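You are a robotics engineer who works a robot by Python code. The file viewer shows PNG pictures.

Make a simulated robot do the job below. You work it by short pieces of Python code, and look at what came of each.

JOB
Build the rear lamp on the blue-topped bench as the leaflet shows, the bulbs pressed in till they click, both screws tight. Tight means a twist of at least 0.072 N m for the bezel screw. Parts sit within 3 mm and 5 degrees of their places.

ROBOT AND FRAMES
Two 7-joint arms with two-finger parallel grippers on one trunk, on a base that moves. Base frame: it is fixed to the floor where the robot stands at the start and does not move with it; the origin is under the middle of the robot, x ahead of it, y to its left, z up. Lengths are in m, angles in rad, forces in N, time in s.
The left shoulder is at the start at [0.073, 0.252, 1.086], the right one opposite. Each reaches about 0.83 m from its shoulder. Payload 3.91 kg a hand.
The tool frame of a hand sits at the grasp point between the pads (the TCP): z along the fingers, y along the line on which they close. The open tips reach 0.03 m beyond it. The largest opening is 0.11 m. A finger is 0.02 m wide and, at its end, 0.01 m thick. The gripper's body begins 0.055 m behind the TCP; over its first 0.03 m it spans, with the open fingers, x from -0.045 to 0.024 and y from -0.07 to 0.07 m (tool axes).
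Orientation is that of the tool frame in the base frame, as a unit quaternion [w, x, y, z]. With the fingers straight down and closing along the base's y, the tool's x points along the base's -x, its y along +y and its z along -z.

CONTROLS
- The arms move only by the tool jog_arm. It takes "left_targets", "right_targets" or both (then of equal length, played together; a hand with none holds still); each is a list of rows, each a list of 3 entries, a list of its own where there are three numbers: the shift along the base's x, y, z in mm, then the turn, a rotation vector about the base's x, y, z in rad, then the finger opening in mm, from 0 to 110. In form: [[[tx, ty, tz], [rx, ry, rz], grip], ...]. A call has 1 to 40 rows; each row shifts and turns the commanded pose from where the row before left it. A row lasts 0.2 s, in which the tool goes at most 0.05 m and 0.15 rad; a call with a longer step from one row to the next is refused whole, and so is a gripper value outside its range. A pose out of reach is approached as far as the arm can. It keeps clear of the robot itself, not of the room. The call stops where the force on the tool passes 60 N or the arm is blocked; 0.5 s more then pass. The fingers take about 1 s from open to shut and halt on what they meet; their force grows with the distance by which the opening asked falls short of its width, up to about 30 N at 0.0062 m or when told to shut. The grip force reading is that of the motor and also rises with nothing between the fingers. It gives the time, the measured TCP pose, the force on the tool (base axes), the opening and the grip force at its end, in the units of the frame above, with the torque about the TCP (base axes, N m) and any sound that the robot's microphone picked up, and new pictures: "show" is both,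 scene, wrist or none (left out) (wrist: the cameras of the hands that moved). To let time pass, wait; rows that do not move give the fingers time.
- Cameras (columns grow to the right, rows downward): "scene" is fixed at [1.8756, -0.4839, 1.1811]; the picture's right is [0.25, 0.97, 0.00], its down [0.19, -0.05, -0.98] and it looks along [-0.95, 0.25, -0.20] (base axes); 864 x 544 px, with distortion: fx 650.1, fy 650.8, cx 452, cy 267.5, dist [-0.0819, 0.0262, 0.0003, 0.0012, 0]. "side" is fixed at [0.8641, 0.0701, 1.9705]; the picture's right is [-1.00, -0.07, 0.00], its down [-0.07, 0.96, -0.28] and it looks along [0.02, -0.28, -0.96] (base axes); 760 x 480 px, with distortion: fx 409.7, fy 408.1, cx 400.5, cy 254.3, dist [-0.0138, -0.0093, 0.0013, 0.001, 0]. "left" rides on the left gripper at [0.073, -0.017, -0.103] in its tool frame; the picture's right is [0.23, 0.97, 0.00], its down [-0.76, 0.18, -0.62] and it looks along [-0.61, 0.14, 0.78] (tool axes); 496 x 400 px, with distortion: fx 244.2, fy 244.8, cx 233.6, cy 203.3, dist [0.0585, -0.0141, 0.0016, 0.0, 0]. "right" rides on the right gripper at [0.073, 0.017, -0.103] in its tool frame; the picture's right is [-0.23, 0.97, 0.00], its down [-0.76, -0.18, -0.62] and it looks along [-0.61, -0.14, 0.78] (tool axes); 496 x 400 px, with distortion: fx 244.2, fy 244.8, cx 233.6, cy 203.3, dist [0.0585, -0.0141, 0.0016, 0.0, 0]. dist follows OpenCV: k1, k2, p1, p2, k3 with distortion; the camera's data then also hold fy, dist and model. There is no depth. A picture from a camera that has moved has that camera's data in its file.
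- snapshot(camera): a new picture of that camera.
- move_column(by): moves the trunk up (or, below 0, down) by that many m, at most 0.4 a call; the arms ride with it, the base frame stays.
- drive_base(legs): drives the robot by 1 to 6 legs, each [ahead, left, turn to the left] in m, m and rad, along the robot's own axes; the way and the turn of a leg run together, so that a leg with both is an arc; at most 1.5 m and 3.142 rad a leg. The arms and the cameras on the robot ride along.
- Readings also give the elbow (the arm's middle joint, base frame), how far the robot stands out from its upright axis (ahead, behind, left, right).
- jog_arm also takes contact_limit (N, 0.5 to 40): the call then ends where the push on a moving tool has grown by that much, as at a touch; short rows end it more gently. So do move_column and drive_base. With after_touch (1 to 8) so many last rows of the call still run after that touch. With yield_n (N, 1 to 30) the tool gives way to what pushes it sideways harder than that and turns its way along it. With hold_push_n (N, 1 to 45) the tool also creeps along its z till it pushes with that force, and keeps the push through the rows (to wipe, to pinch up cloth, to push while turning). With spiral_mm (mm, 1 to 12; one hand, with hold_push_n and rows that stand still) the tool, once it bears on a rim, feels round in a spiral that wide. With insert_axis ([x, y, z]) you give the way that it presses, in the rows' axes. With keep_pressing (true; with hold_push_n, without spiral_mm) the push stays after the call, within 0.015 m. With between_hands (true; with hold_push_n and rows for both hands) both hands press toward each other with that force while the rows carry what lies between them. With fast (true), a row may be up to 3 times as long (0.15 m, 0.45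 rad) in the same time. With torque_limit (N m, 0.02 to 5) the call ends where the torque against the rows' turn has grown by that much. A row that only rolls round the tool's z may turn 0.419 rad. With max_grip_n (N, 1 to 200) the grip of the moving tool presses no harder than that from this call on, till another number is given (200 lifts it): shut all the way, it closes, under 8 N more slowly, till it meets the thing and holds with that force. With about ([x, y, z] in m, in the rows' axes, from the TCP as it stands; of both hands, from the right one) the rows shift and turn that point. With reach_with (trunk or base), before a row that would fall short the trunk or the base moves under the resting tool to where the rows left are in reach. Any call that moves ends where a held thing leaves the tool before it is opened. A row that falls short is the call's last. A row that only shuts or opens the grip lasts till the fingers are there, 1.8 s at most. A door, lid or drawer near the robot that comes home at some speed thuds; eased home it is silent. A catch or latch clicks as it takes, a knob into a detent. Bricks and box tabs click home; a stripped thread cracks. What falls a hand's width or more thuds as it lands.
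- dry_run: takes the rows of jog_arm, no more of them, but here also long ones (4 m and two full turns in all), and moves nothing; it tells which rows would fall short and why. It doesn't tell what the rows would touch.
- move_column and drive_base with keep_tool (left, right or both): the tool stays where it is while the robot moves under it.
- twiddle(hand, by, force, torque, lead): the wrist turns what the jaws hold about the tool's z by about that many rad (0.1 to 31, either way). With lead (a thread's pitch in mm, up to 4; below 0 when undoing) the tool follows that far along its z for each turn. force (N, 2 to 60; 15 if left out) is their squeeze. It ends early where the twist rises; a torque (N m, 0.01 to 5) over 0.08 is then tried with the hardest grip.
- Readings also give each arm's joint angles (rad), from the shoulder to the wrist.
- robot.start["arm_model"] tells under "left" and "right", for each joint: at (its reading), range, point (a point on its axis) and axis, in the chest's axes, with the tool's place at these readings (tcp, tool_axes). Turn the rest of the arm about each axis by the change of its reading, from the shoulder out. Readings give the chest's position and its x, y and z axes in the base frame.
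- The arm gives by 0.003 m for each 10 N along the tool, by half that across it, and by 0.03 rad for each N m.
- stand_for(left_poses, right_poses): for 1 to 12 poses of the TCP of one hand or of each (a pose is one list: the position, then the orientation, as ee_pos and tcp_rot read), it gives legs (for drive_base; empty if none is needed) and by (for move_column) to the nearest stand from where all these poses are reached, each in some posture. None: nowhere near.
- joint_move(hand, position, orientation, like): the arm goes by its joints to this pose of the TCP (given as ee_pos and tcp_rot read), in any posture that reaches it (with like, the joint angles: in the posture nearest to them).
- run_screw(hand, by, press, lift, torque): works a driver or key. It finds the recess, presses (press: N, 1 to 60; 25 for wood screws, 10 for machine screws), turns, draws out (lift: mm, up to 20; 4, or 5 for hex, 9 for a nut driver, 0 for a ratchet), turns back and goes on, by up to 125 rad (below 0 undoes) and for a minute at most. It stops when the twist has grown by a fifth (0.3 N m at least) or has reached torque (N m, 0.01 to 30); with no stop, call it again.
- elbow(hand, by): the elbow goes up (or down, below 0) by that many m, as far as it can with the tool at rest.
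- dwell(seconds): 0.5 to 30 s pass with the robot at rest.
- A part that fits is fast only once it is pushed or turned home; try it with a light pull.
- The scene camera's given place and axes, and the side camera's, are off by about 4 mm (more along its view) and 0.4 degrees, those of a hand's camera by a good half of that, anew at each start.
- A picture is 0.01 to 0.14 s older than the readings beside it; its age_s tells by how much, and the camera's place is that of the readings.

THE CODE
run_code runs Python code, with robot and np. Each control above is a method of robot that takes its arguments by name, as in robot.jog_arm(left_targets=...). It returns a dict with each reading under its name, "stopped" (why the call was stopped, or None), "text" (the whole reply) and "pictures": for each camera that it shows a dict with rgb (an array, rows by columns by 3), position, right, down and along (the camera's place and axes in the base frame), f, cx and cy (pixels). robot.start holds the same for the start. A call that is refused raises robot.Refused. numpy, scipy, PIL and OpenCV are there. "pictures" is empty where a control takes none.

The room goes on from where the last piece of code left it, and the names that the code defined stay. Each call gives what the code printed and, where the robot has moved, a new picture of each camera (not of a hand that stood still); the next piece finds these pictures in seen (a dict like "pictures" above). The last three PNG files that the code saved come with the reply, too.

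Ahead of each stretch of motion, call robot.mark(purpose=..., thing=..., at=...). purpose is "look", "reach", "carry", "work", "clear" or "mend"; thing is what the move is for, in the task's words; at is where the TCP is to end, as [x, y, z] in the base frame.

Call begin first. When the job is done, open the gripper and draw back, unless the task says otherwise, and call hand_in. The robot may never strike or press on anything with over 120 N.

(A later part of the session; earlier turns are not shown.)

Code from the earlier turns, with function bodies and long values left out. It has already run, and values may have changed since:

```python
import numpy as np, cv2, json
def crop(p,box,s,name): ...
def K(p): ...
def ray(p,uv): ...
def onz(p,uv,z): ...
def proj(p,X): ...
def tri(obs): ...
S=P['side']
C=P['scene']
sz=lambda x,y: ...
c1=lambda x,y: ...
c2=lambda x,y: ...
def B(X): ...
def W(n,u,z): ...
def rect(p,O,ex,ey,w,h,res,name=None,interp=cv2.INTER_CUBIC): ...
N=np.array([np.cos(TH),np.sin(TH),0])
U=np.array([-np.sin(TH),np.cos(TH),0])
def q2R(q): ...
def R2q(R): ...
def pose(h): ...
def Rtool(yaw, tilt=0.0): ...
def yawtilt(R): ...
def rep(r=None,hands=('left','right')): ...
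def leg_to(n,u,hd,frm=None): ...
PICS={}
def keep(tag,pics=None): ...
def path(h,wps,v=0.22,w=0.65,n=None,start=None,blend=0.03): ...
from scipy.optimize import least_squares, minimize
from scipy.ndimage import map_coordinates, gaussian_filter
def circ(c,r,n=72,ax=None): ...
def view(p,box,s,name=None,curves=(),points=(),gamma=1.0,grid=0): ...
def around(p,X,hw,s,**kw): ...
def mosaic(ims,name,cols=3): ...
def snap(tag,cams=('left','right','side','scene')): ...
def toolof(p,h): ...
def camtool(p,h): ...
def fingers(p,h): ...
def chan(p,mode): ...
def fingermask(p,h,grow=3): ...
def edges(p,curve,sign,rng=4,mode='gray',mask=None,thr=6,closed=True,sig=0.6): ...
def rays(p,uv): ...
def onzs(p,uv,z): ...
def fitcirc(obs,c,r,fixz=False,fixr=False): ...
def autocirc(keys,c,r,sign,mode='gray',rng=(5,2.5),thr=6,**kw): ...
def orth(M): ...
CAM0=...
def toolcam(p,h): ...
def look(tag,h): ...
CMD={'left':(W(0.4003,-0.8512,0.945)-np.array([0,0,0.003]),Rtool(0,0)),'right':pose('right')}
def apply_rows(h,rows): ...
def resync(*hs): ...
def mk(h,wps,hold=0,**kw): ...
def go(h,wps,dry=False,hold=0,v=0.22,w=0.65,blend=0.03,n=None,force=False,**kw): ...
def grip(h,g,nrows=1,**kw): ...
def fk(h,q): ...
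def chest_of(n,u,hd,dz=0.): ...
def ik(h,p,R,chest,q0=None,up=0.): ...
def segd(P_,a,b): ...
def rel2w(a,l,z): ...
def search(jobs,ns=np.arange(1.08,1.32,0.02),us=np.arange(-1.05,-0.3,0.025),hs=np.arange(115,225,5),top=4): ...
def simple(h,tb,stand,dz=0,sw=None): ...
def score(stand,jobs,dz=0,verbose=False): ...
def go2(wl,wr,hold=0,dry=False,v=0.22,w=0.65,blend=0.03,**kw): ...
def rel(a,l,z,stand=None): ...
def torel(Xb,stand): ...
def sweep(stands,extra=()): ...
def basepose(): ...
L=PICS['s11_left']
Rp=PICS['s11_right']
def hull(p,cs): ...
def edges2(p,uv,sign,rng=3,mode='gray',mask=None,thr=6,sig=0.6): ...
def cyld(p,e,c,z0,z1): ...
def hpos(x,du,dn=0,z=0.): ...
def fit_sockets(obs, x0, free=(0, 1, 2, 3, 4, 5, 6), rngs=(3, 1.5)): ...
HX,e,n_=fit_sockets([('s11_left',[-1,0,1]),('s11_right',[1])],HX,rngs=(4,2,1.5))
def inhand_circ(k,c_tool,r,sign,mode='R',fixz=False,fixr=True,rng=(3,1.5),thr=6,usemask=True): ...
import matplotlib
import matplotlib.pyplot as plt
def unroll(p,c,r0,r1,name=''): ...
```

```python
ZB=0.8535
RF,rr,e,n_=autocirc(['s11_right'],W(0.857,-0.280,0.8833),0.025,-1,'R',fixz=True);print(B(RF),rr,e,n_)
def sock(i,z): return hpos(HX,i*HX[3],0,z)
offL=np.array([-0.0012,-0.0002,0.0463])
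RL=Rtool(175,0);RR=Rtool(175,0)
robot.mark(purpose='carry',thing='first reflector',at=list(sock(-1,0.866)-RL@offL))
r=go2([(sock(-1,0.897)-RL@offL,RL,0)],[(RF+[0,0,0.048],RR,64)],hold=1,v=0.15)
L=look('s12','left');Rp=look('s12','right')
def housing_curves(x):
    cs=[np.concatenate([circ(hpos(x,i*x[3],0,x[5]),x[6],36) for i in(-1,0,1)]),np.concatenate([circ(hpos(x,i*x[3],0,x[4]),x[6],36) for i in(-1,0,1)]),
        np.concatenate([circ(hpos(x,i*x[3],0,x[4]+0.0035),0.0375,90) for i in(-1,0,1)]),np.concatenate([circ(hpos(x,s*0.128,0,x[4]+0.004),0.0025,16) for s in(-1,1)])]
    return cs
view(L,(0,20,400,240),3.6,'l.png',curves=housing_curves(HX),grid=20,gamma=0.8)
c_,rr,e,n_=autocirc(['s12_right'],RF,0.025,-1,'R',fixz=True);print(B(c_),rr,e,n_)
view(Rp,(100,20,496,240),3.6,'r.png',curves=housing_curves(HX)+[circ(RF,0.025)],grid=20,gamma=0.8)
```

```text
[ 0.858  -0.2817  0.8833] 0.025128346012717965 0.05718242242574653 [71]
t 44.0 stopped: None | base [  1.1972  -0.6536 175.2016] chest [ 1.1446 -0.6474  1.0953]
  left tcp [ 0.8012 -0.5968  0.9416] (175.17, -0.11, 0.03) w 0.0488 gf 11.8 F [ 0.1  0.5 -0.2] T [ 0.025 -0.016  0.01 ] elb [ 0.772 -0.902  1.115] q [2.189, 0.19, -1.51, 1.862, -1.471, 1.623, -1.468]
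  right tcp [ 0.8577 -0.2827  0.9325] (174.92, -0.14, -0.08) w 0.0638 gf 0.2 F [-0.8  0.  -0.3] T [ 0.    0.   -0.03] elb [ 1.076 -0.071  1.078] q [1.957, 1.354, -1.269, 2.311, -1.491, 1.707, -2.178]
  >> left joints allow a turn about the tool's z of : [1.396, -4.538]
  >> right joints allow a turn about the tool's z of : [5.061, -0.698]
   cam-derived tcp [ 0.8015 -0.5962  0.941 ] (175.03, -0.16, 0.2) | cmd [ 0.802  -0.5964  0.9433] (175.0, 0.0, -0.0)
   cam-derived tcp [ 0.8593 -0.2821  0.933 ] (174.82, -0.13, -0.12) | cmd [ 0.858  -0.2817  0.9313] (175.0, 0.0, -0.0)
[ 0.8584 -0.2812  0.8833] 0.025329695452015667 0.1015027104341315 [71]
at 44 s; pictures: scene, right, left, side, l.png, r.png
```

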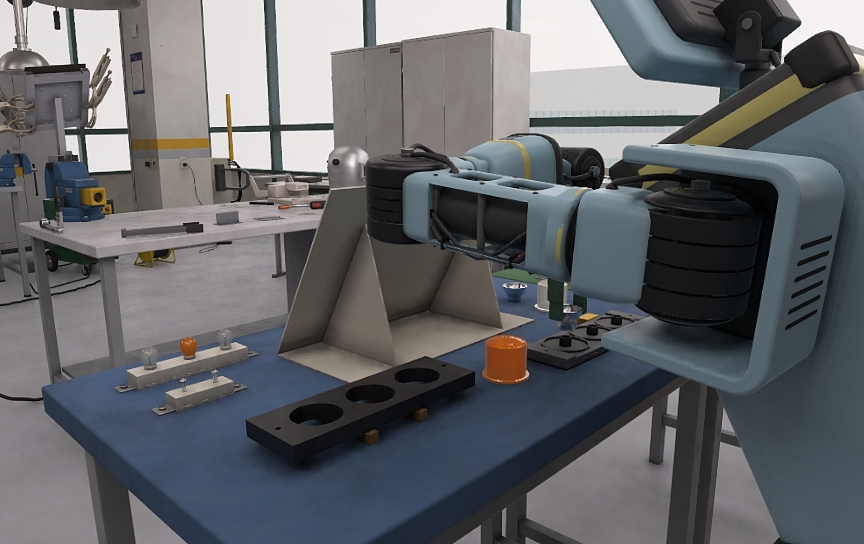

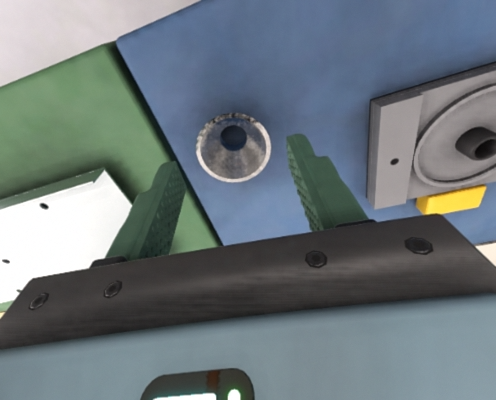

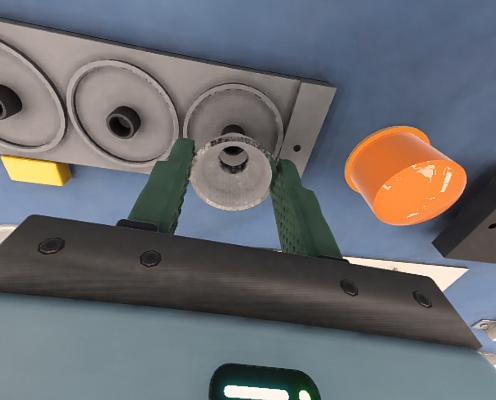

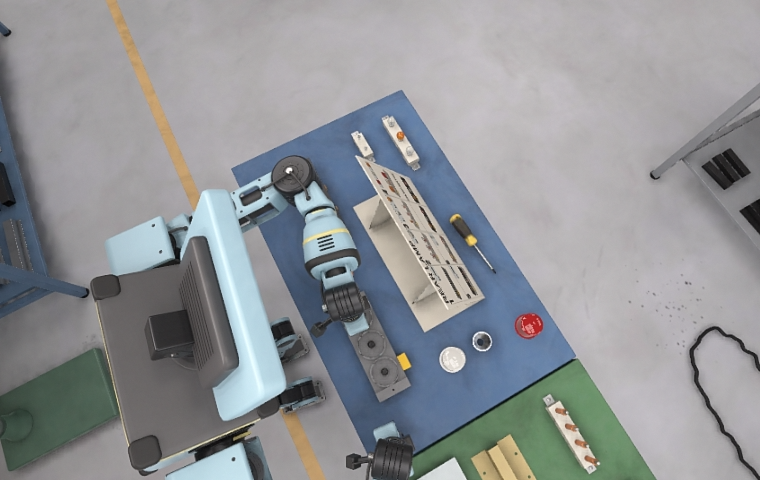

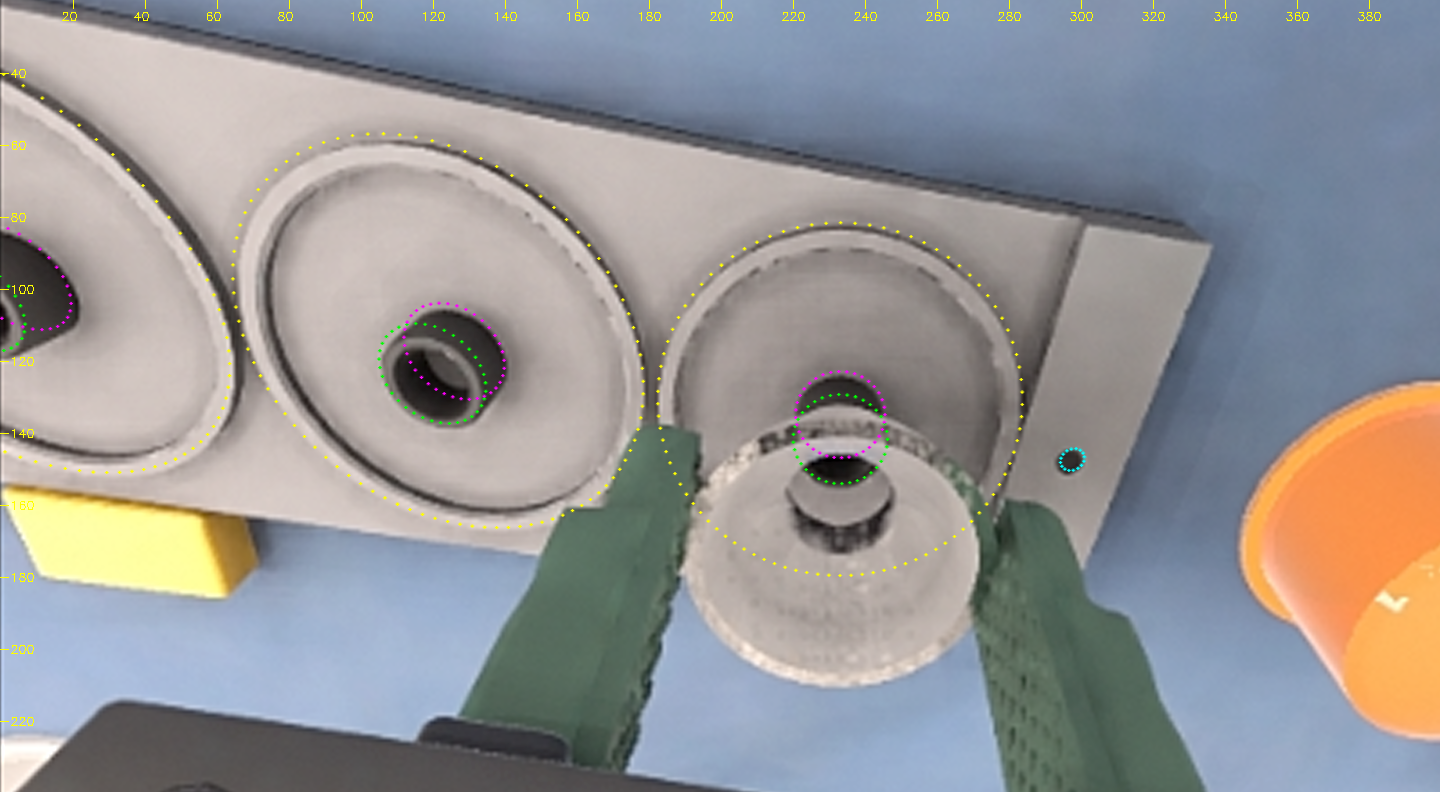

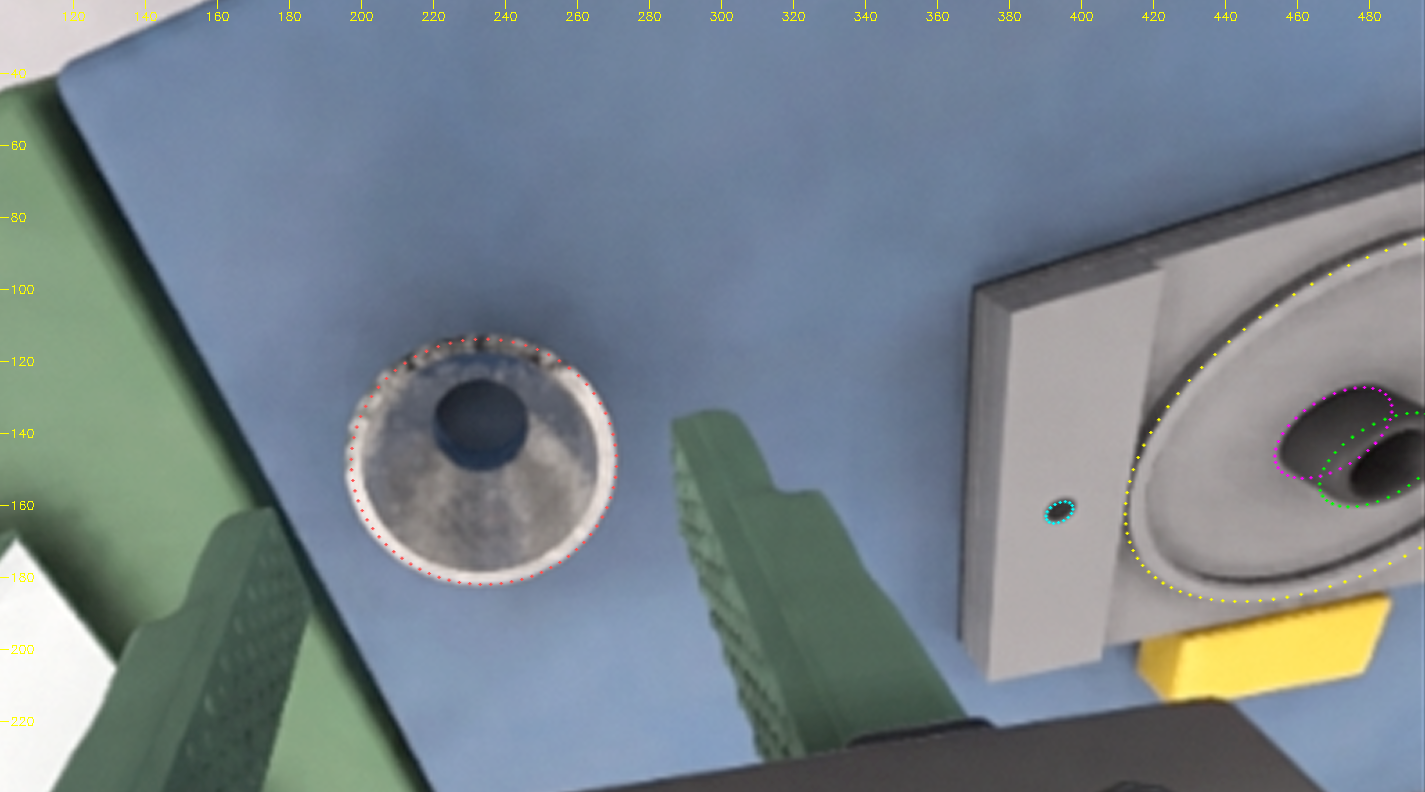

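```python
# housing model: x=[n,u,yaw,pitch,zfloor,ztop,rsock]; extra dims
HM=dict(hs=0.012,rs=0.0095,pitch=0.078,hole=0.128,rh=0.0023,zh=0.004,ro=0.0372,hr=0.003,ri=0.0335)
def arcsel(p,c,r,side,half=50,n=40):
    d=np.array(p['position'])-c;az=np.arctan2(d@U,d@N)+(0 if side=='near' else np.pi)
    a=az+np.radians(np.linspace(-half,half,n));return c+r*(np.cos(a)[:,None]*N+np.sin(a)[:,None]*U)
def edges_arc(p,c,curve,sign,rng,mask,thr=5,mode='gray',sig=0.6):
    g=gaussian_filter(chan(p,mode),sig);uv=proj(p,curve);uv2=proj(p,c+(curve-c)*1.02)
    t=np.gradient(uv,axis=0);nr=np.stack([t[:,1],-t[:,0]],1);nr/=np.linalg.norm(nr,axis=1)[:,None];nr*=np.sign(((uv2-uv)*nr).sum(1))[:,None]
    s=np.arange(-rng,rng+.01,0.1);out=[]
    for q,nn in zip(uv,nr):
        P_=q+s[:,None]*nn
        if P_.min()<1 or P_[:,0].max()>g.shape[1]-2 or P_[:,1].max()>g.shape[0]-2: continue
        v=map_coordinates(g,[P_[:,1],P_[:,0]],order=3,prefilter=False);dv=np.gradient(v,s);dv=np.abs(dv) if sign==0 else dv*sign;i=np.argmax(dv)
        if i in(0,len(s)-1) or dv[i]<thr: continue
        if mask is not None and mask[int(round(P_[i,1])),int(round(P_[i,0]))]: continue
        out.append(P_[i])
    return np.array(out).reshape(-1,2)
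def polymask(p,cs,grow=2):
    m=np.zeros(p['rgb'].shape[:2],np.uint8);uv=np.concatenate([proj(p,c) for c in cs])
    if np.abs(uv).max()<5000: cv2.fillConvexPoly(m,cv2.convexHull(np.round(uv).astype(np.int32)),1)
    return cv2.dilate(m,np.ones((2*grow+1,2*grow+1),np.uint8))>0
def hfeat(k,y,M,rg,occ=(),socks=(-1,0,1),rings=(-1,0,1),holes=(-1,1)):
    p=PICS[k];m=fingermask(p,k.split('_')[1])
    for o in occ: m=m|polymask(p,o)
    F=[];zf=y[3]
    for i in socks:
        F.append(('sock',i,edges2(p,hull(p,[circ(hpos(y,i*M['pitch'],0,z),M['rs']) for z in(zf,zf+M['hs'])]),1,rg,'gray',m,8)))
    for i in rings:
        c=hpos(y,i*M['pitch'],0,zf+M['hr']);F.append(('ro',i,edges_arc(p,c,arcsel(p,c,M['ro'],'near'),-1,rg,m)))
        c=hpos(y,i*M['pitch'],0,zf);F.append(('ri',i,edges_arc(p,c,arcsel(p,c,M['ri'],'far'),-1,rg,m)))
    for s in holes:
        F.append(('hole',s,edges(p,circ(hpos(y,s*M['hole'],0,zf+M['zh']),M['rh'],30),1,min(rg,2),'gray',m,8)))
    return [f for f in F if len(f[2])>3]
def hres(k,F,y,M):
    p=PICS[k];out=[];zf=y[3]
    for ty,i,e in F:
        if ty=='sock': out.append(cyld(p,e,hpos(y,i*M['pitch']),zf,zf+M['hs'])-M['rs'])
        else:
            du,z,r={'ro':(M['pitch'],M['hr'],M['ro']),'ri':(M['pitch'],0,M['ri']),'hole':(M['hole'],M['zh'],M['rh'])}[ty]
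            out.append(np.linalg.norm(onzs(p,e,zf+z)[:,:2]-hpos(y,i*du)[:2],axis=1)-r)
    return np.concatenate(out)*1000
def held_occ(k,prof):
    t,R=toolcam(PICS[k],k.split('_')[1]);return [circ(t+R@np.array([x,y,z]),r,36,(R[:,0],R[:,1])) for x,y,z,r in prof]
reflprof=lambda o:[(o[0],o[1],o[2]-0.030,0.0255),(o[0],o[1],o[2],0.0135)]
HY=np.array([0.8024,-0.5183,-0.020,0.866])
jobs={'s11_left':[held_occ('s11_left',reflprof(offL))],'s12_left':[held_occ('s12_left',reflprof(offL))],'s11_right':[],'s12_right':[]}
Ys={k:HY.copy() for k in jobs};names=['hs','rs','rh','zh','ro','hr','ri']
for rg in(3,2,1.5):
    Fs={k:hfeat(k,Ys[k],HM,rg,jobs[k]) for k in jobs}
    def f(v):
        M=dict(HM,**dict(zip(names,v[:len(names)])));w=v[len(names):].reshape(-1,4)
        return np.concatenate([hres(k,Fs[k],w[i],M) for i,k in enumerate(jobs)]+[(w[:,2]-HY[2])*100])
    s=least_squares(f,np.r_[[HM[n] for n in names],np.concatenate([Ys[k] for k in jobs])],loss='soft_l1',f_scale=0.2,x_scale=1e-3)
    HM.update(zip(names,s.x[:len(names)]));Ys=dict(zip(jobs,s.x[len(names):].reshape(-1,4)))
print({k:round(float(v),5) for k,v in HM.items()},np.median(np.abs(s.fun)))
for k in jobs: print(k,Ys[k],'s1',B(hpos(Ys[k],-0.078)),'s3',B(hpos(Ys[k],0.078)),[(a,b,len(c)) for a,b,c in Fs[k]])
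view(PICS['s8_left'],(180,120,290,220),10,'a.png',grid=10,gamma=0.6)
view(PICS['s12_left'],(180,110,290,220),10,'b.png',grid=10,gamma=0.8)
```

```text
{'hs': 0.01257, 'rs': 0.00942, 'pitch': 0.078, 'hole': 0.128, 'rh': 0.00262, 'zh': 0.00375, 'ro': 0.03718, 'hr': 0.00354, 'ri': 0.03356} 0.08031175629297574
s11_left [ 0.8023 -0.5181 -0.0176  0.866 ] s1 [ 0.8009 -0.5961  0.    ] s3 [ 0.8037 -0.4401  0.    ] [('sock', -1, 75), ('sock', 0, 70), ('sock', 1, 94), ('ro', -1, 40), ('ri', -1, 10), ('ro', 0, 40), ('ri', 0, 40), ('ro', 1, 40), ('ri', 1, 40), ('hole', -1, 30)]
s12_left [ 0.8009 -0.5183 -0.0194  0.8647] s1 [ 0.7994 -0.5962  0.    ] s3 [ 0.8024 -0.4403  0.    ] [('sock', -1, 31), ('sock', 0, 98), ('sock', 1, 56), ('ro', -1, 40), ('ro', 0, 40), ('ri', 0, 40), ('ro', 1, 36), ('ri', 1, 5), ('hole', -1, 30)]
s11_right [ 0.803  -0.5181 -0.0193  0.866 ] s1 [ 0.8015 -0.5961  0.    ] s3 [ 0.8045 -0.4402  0.    ] [('sock', 1, 97), ('ro', 1, 40), ('ri', 1, 40), ('hole', 1, 30)]
s12_right [ 0.8043 -0.5175 -0.0211  0.8681] s1 [ 0.8026 -0.5955  0.    ] s3 [ 0.8059 -0.4396  0.    ] [('sock', 1, 93), ('ro', 1, 39), ('ri', 1, 16), ('hole', 1, 30)]
at 44 s; pictures: a.png, b.png
```

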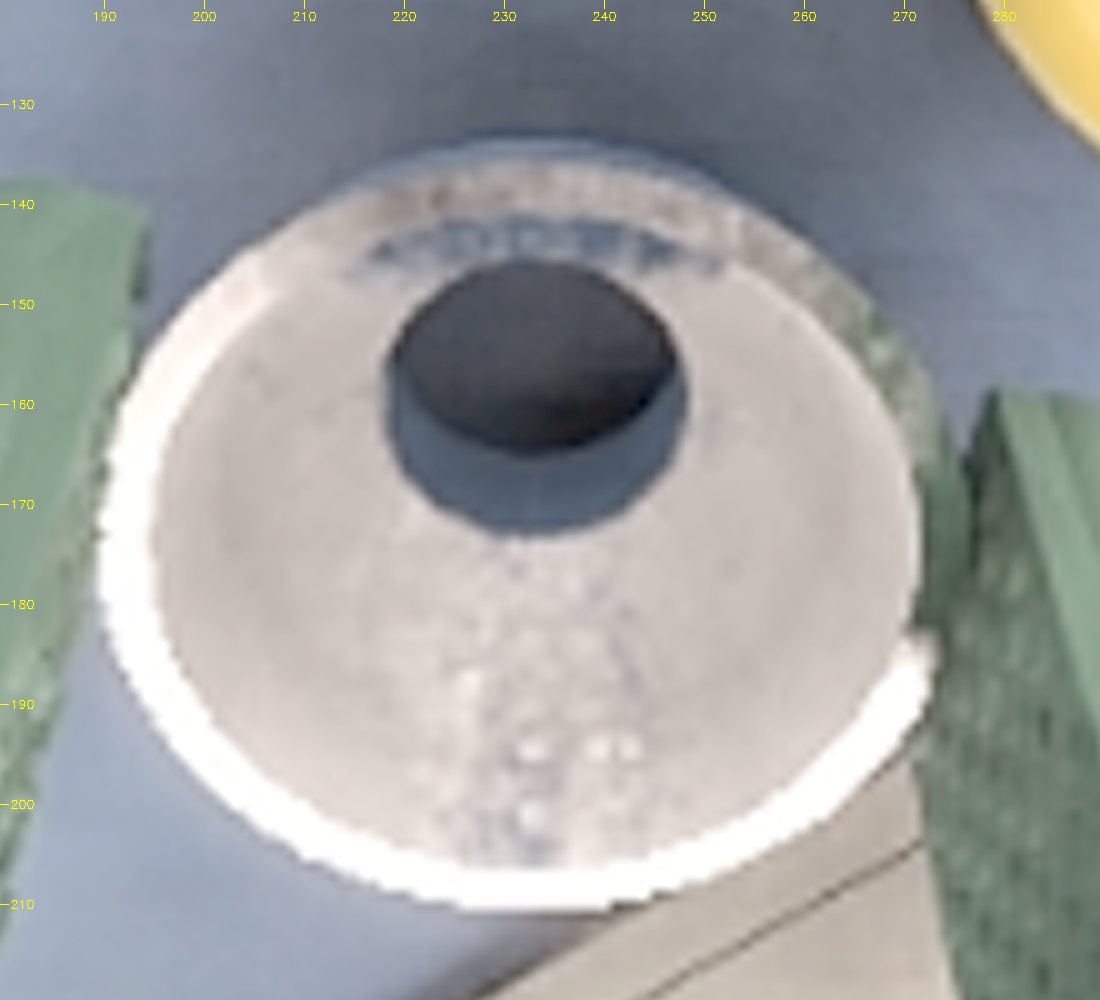

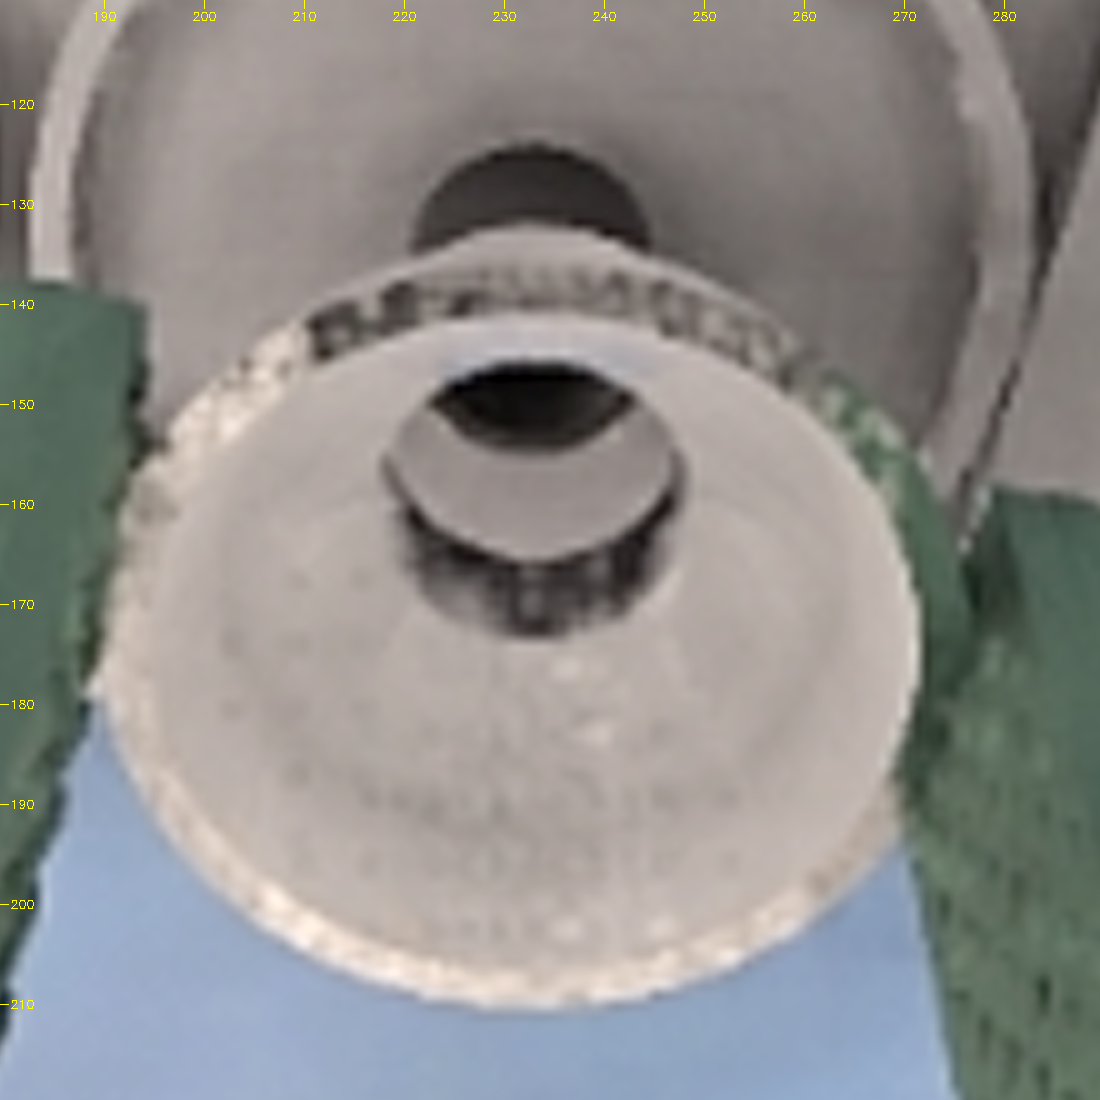

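```python
def locate(k,occ=(),y0=None,rgs=(4,2,1.5),**kw):
    y=np.array(HY if y0 is None else y0,float)
    for rg in rgs:
        F=hfeat(k,y,HM,rg,occ,**kw)
        s=least_squares(lambda v:np.r_[hres(k,F,v,HM),(v[2]-HY[2])*600,(v[3]-HY[3])*150],y,loss='soft_l1',f_scale=0.2,x_scale=1e-3);y=s.x
    print('   housing in',k,y,'res',round(float(np.median(np.abs(s.fun))),3),[(a,b,len(c)) for a,b,c in F]);return y
HY=np.array([0.8026,-0.5181,-0.0192,0.8661])
def sync(k):
    h=k.split('_')[1];t,R=toolcam(PICS[k],h);CMD[h]=(t,CMD[h][1]);return t,R
sync('s12_left');sync('s12_right');y=Ys['s12_left']
RF,rr,e,n_=autocirc(['s12_right'],RF,0.025,-1,'R',fixr=True);print(B(RF),rr,e,n_)
offL=np.array([-0.0012,-0.0002,0.0463])
r=go2([(hpos(y,-0.078,0,y[3]+0.0125+0.0025)-RL@offL,RL,0)],[(RF+[0,0,0.016],RR,64)],hold=1,v=0.07)
L=look('s13','left');Rp=look('s13','right')
y=locate('s13_left',[held_occ('s13_left',reflprof(offL))],socks=(0,1))
t,R=toolcam(L,'left');print('socket top - neck bottom, tool',R.T@(hpos(y,-0.078,0,y[3]+0.0125)-t)-offL)
print(inhand_circ('s13_right',[0,0,0.016],0.025,0,'R'))
view(L,(170,100,300,220),9,'a.png',grid=10,gamma=0.7,curves=[circ(hpos(y,-0.078,0,y[3]+0.0125),0.0095),circ(t+R@offL,0.010),circ(t+R@(offL-[0,0,0.0098]),0.010),circ(t+R@(offL-[0,0,0.03]),0.025)])
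```

```text
[ 0.8593 -0.2815  0.8853] 0.025 0.09563835989237143 [71]
t 45.2 stopped: None | base [  1.1972  -0.6536 175.2016] chest [ 1.1446 -0.6473  1.0953]
  left tcp [ 0.8002 -0.5974  0.9277] (175.17, -0.22, 0.06) w 0.0488 gf 12.4 F [-0.   0.9 -0.4] T [ 0.005  0.008 -0.03 ] elb [ 0.773 -0.904  1.104] q [2.164, 0.197, -1.529, 1.868, -1.499, 1.606, -1.471]
  right tcp [ 0.8581 -0.2795  0.9006] (174.92, -0.11, 0.03) w 0.0638 gf 0.0 F [0.5 0.3 0.1] T [-0.002 -0.022  0.   ] elb [ 1.079 -0.069  1.069] q [1.881, 1.37, -1.306, 2.318, -1.574, 1.634, -2.194]
  >> left joints allow a turn about the tool's z of : [1.396, -4.538]
  >> right joints allow a turn about the tool's z of : [5.061, -0.698]
   cam-derived tcp [ 0.8004 -0.5978  0.9262] (175.01, -0.17, 0.0) | cmd [ 0.8006 -0.5965  0.926 ] (175.0, 0.0, -0.0)
   cam-derived tcp [ 0.8582 -0.2797  0.8995] (174.89, -0.06, 0.04) | cmd [ 0.8593 -0.2815  0.9013] (175.0, 0.0, -0.0)
   housing in s13_left [ 0.801  -0.5184 -0.0185  0.8648] res 0.057 [('sock', 0, 103), ('sock', 1, 9), ('ro', -1, 40), ('ro', 0, 39), ('ri', 0, 40), ('ro', 1, 30), ('hole', -1, 30)]
socket top - neck bottom, tool [ 0.0001 -0.0012  0.0026]
(array([0.0001, 0.0019, 0.0151]), 0.025, 0.0544597364831971, 67)
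at 45 s; pictures: scene, right, left, side, a.png
```

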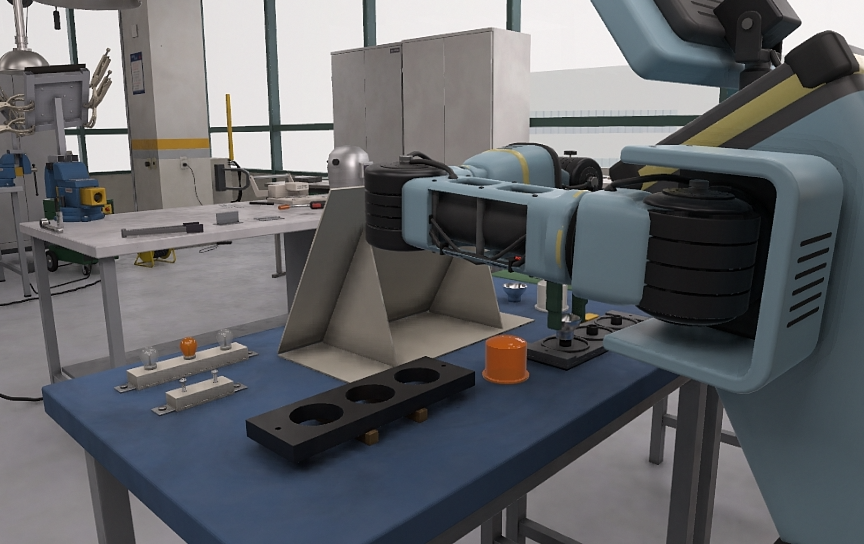

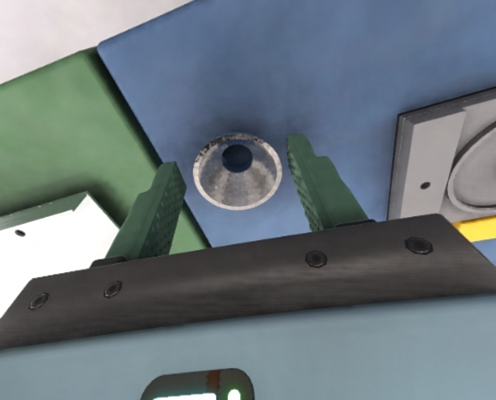

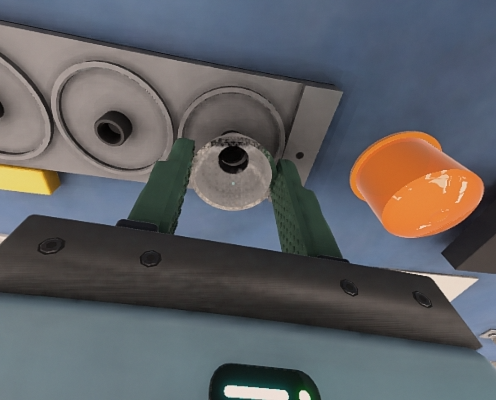

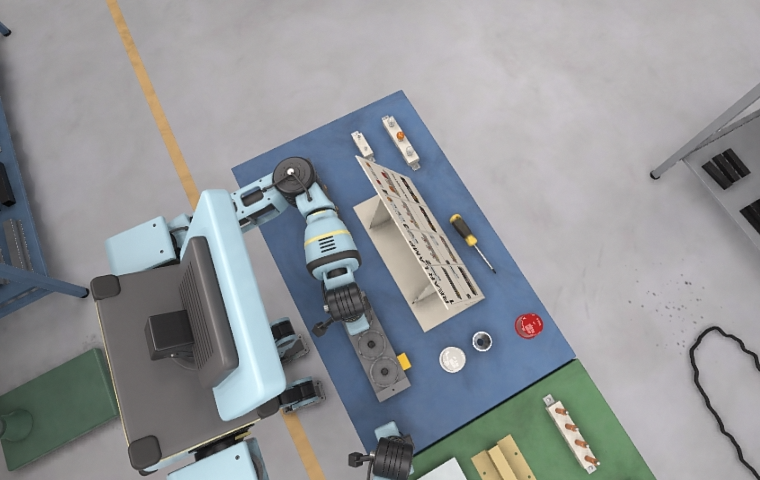

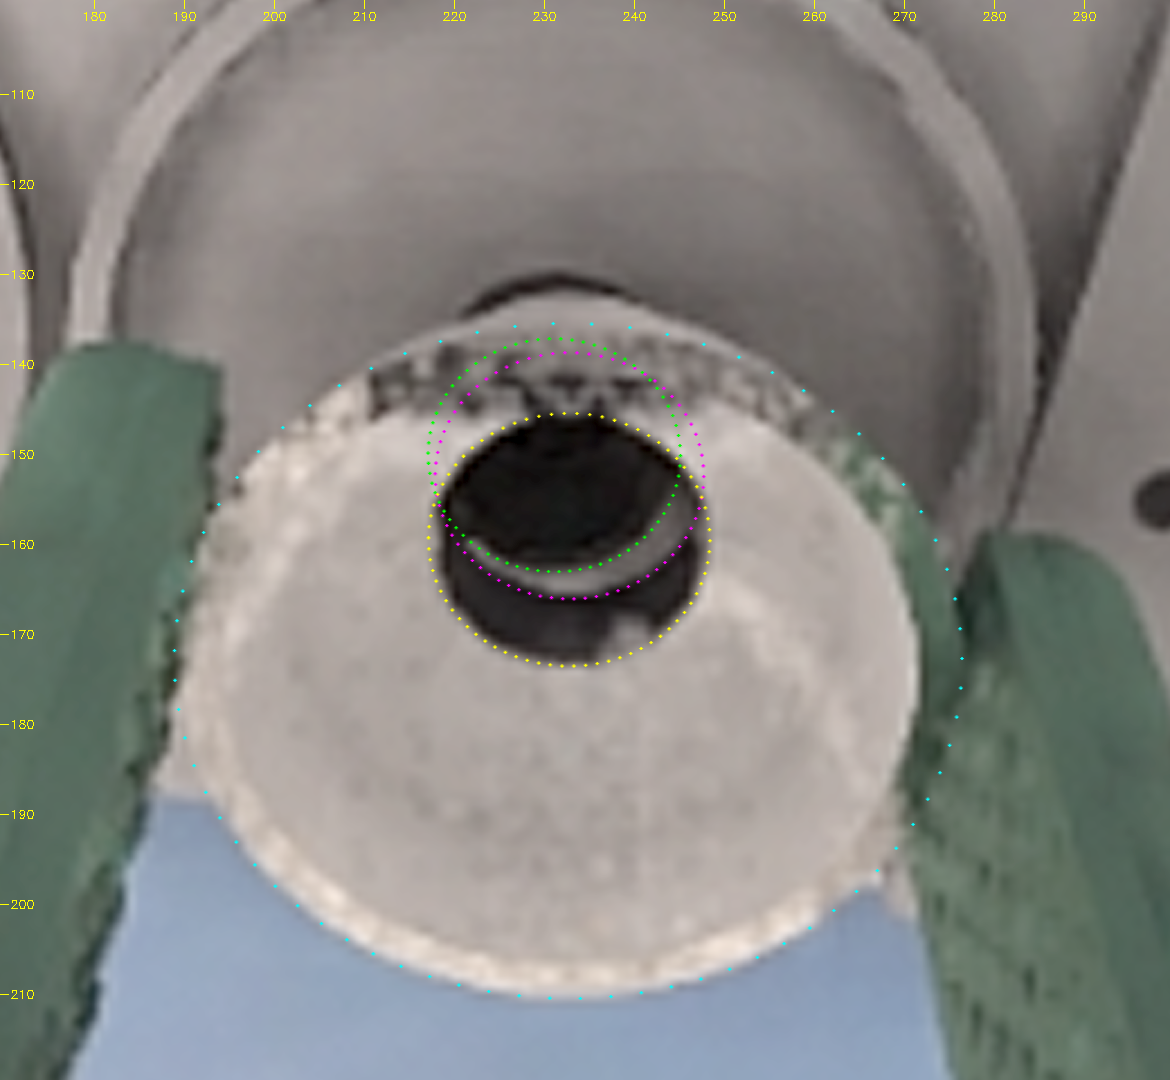

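```python
t,R=sync('s13_left')
r=go('left',[(hpos(y,-0.078,0,y[3]+0.0125+0.001)-R@offL,None,0)],hold=1,n=2)
L=look('s14','left')
y=locate('s14_left',[held_occ('s14_left',reflprof(offL))],socks=(0,1))
t,R=toolcam(L,'left');print('socket top - neck bottom, tool',R.T@(hpos(y,-0.078,0,y[3]+0.0125)-t)-offL)
view(L,(170,100,300,220),9,'a.png',grid=10,gamma=0.7,curves=[circ(hpos(y,-0.078,0,y[3]+0.0125),0.0095),circ(t+R@offL,0.010)])
```

```text
t 45.9 stopped: None | base [  1.1972  -0.6536 175.2016] chest [ 1.1445 -0.6472  1.0953]
  left tcp [ 0.8008 -0.5965  0.9257] (175.17, -0.19, 0.17) w 0.0488 gf 12.1 F [-0.3  0.5  0.2] T [-0.008  0.005 -0.01 ] elb [ 0.773 -0.9    1.103] q [2.164, 0.192, -1.531, 1.862, -1.501, 1.606, -1.47]
  >> left joints allow a turn about the tool's z of : [1.396, -4.538]
   cam-derived tcp [ 0.7989 -0.5959  0.925 ] (175.03, -0.25, 0.13) | cmd [ 0.8006 -0.5967  0.9246] (175.0, 0.0, -0.0)
   housing in s14_left [ 0.7997 -0.5179 -0.0187  0.8645] res 0.057 [('sock', 0, 98), ('sock', 1, 13), ('ro', -1, 40), ('ro', 0, 39), ('ri', 0, 40), ('ro', 1, 30), ('hole', -1, 30)]
socket top - neck bottom, tool [0.0004 0.0002 0.0017]
at 46 s; pictures: scene, side, a.png
```

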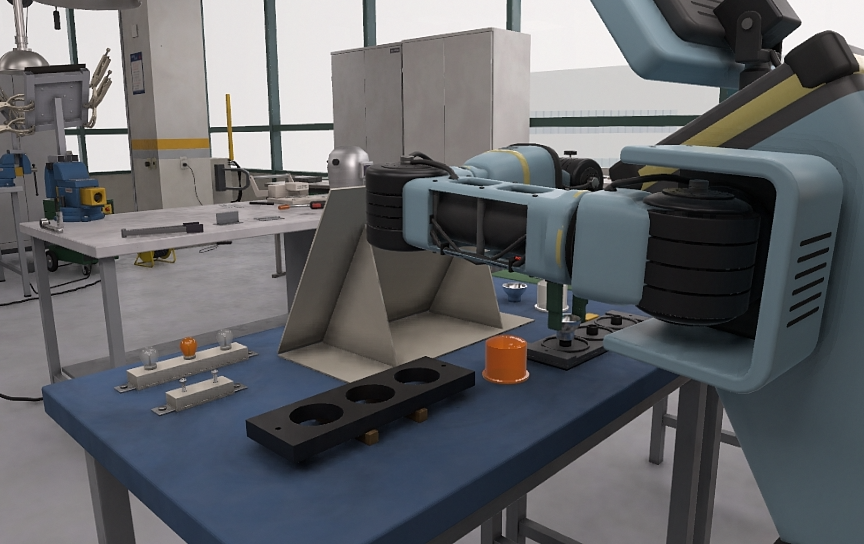

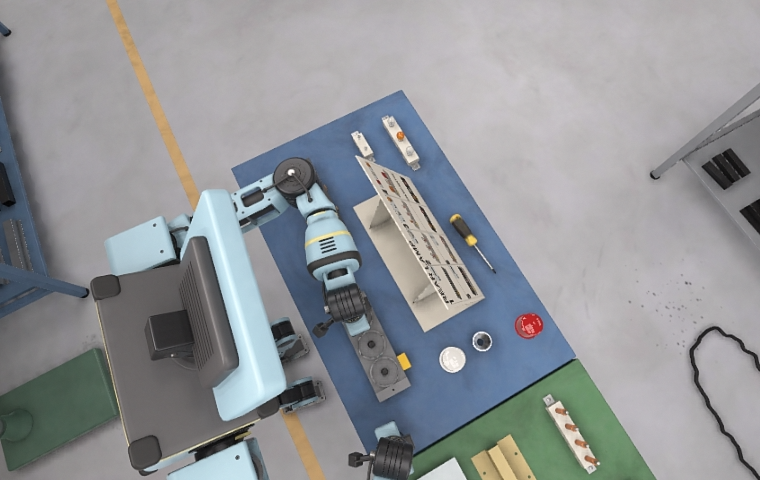

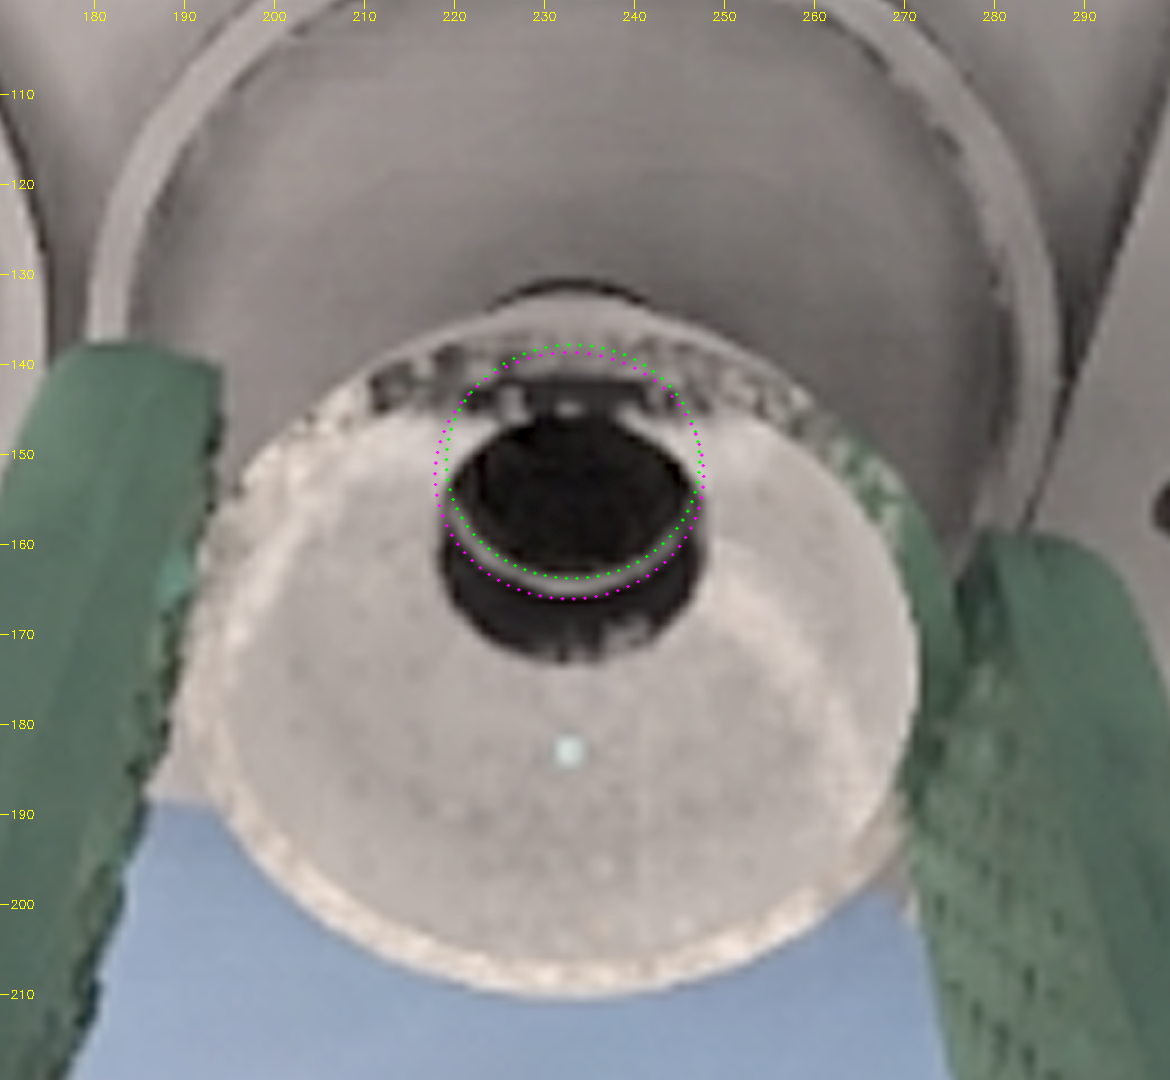

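```python
t,R=sync('s14_left')
robot.mark(purpose='carry',thing='first reflector',at=list(hpos(y,-0.078,0,y[3])-R@offL))
tg=hpos(y,-0.078,0,y[3]-0.002)-R@offL
r=go('left',[(np.r_[tg[:2],t[2]-0.0008],None,0),(tg,None,0)],n=8,contact_limit=4)
L=look('s15','left')
y=locate('s15_left',[held_occ('s15_left',reflprof(offL))],socks=(0,1))
t,R=toolcam(L,'left');print('floor - neck bottom, tool',R.T@(hpos(y,-0.078,0,y[3])-t)-offL)
print(inhand_circ('s15_left',[0,0,0.016],0.025,0,'R'))
view(L,(170,100,300,220),9,'a.png',grid=10,gamma=0.7,curves=[circ(hpos(y,-0.078,0,y[3]+0.0125),0.0095),circ(hpos(y,-0.078,0,y[3]+0.03),0.025)])
```

```text
t 47.9 stopped: stopped in row 8 (left hand): the force on the tool changed by as much as was asked; the commanded pose now lies on the row's line, as far along as the tool got | base [  1.1972  -0.6536 175.2016] chest [ 1.1446 -0.6473  1.0953]
  left tcp [ 0.8018 -0.5971  0.9128] (175.17, -0.11, 0.03) w 0.0488 gf 11.7 F [0.2 0.3 1. ] T [ 0.034 -0.022 -0.01 ] elb [ 0.774 -0.904  1.097] q [2.145, 0.195, -1.548, 1.869, -1.525, 1.592, -1.468]
  >> left joints allow a turn about the tool's z of : [1.396, -4.887]
  >> stopped in row 8 (left hand) : the force on the tool changed by as much as was asked; the commanded pose now lies on the row's line, as far along as the tool got
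   cam-derived tcp [ 0.8007 -0.5974  0.9131] (175.02, -0.23, 0.11) | cmd [ 0.8007 -0.5974  0.9131] (175.02, -0.23, 0.11)
   housing in s15_left [ 0.801  -0.5186 -0.0188  0.8645] res 0.047 [('sock', 0, 110), ('ro', -1, 40), ('ro', 0, 38), ('ri', 0, 40), ('ro', 1, 25), ('hole', -1, 30)]
floor - neck bottom, tool [-0.0002 -0.0006  0.0024]
(array([-0.0007, -0.0002,  0.0159]), 0.025, 0.15168474498775986, 48)
at 48 s; pictures: scene, left, side, a.png
```

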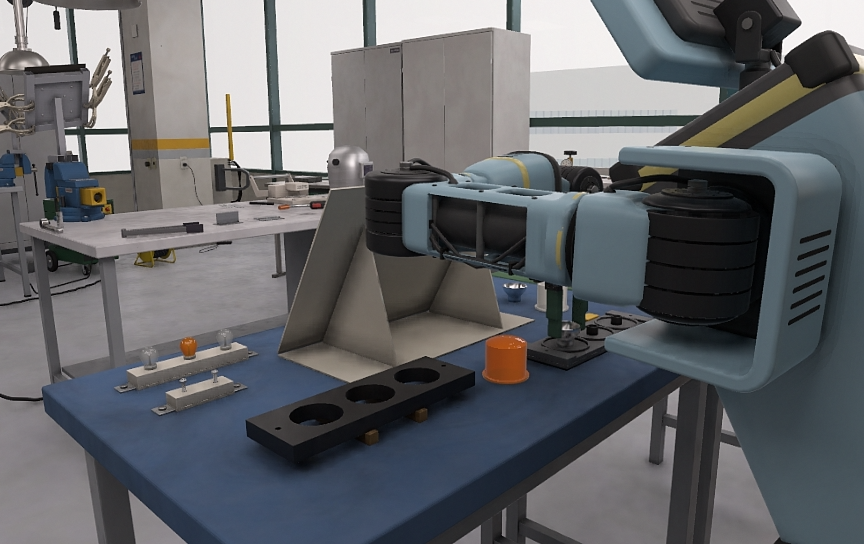

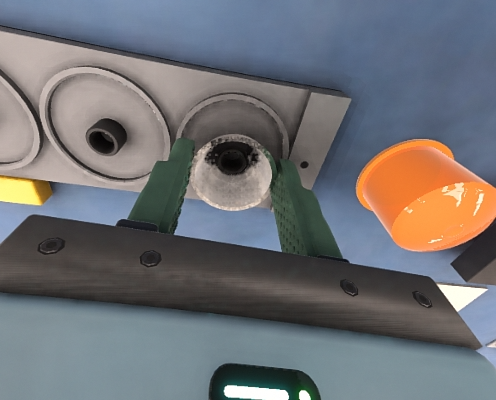

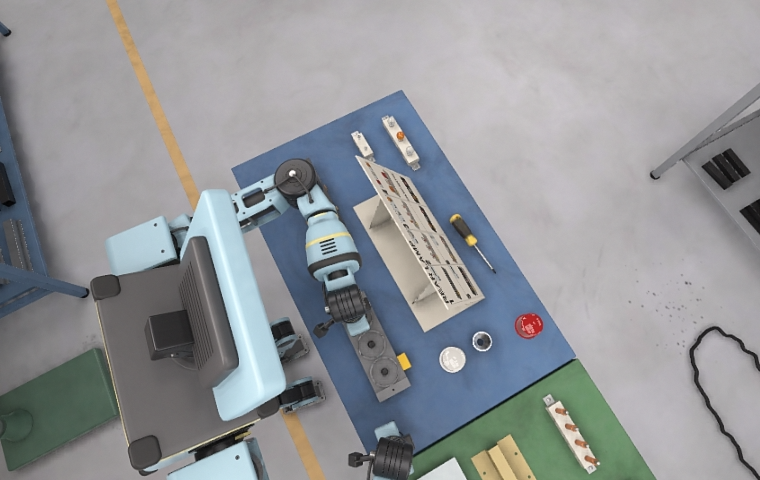

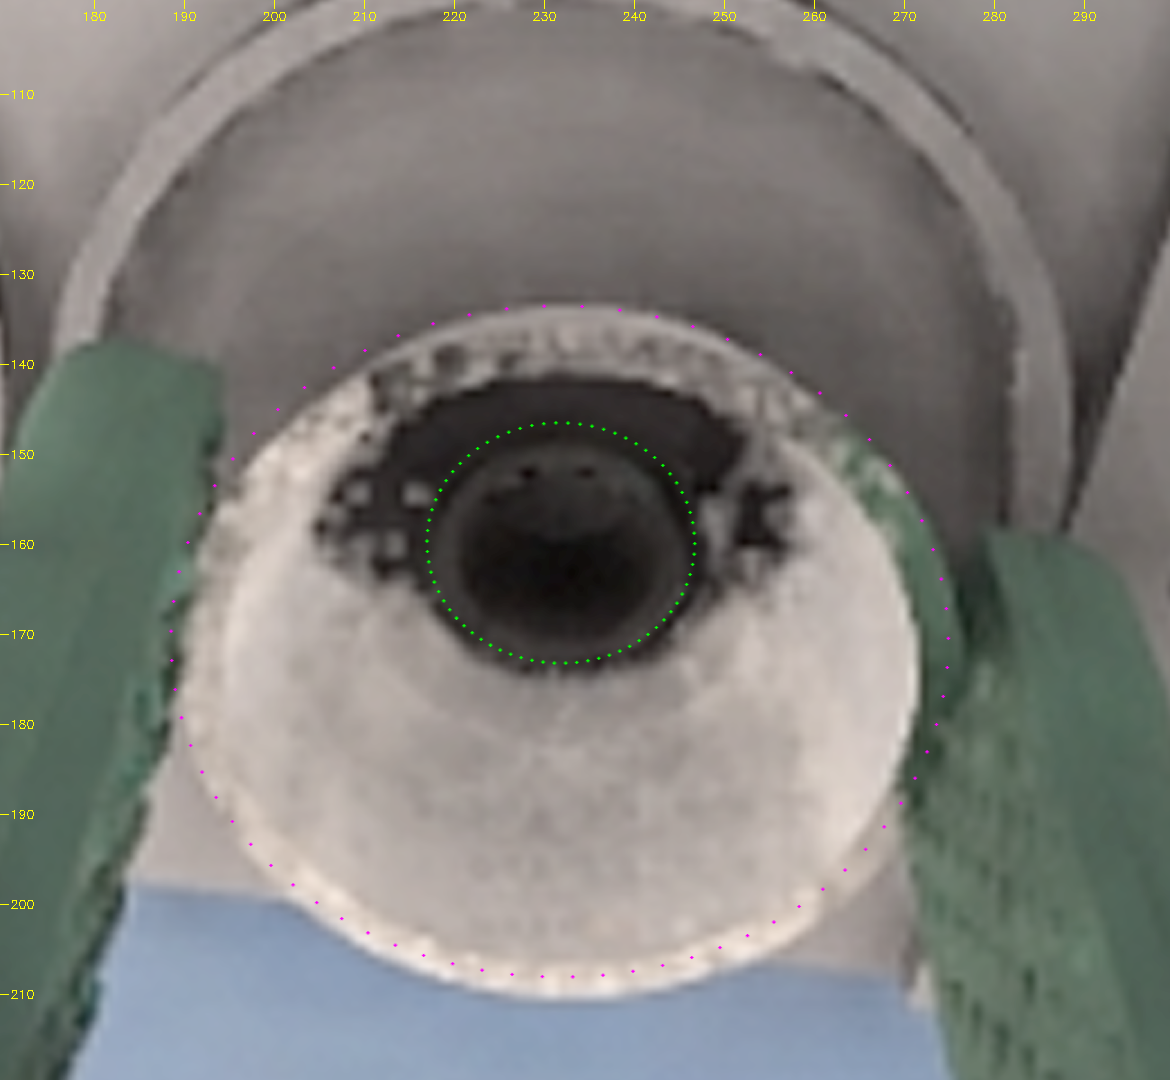

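```python
print(r['text'][:200])
def prof_curves(c,prof): return [circ(c+[0,0,z],r_) for z,r_ in prof]
ims=[]
c=W(0.4019,-0.8508,0.8837)
ims.append(around(PICS['s1_right'],c-[0,0,0.012],38,8,curves=prof_curves(c,[(0,0.025),(-0.030,0.013),(-0.032,0.013)]),gamma=0.6,grid=10))
cf,_=tri([(S,sz(525,1084)),(C,c2(996,286))])
ims.append(around(C,cf-[0,0,0.014],22,14,gamma=0.6,grid=5))
ims.append(view(PICS['s9f_scene'],(190,255,234,299),14,gamma=0.6,grid=5))
s=robot.snapshot(camera='scene');keep('s15',s['pictures'])
ims.append(view(PICS['s15_scene'],(545,315,589,359),14,gamma=0.6,grid=5))
mosaic(ims,'m.png',2)
print(np.linalg.norm(cf-C['position']),(cf-C['position'])@C['along'])
```

```text
time: 47.9
left_ee_pos: [0.9975, -0.0667, 0.9128]
left_tcp_rot: [0.0, 0.97, 0.242, 0.001]
left_wrist_force: [0.0, 0.4, 1.0]
left_torque: [0.04, 0.0, -0.01]
left_gripper_width: 0.0488
left_grip_force: 
1.2686849038225163 1.1913912073906787
at 48 s; pictures: m.png
```

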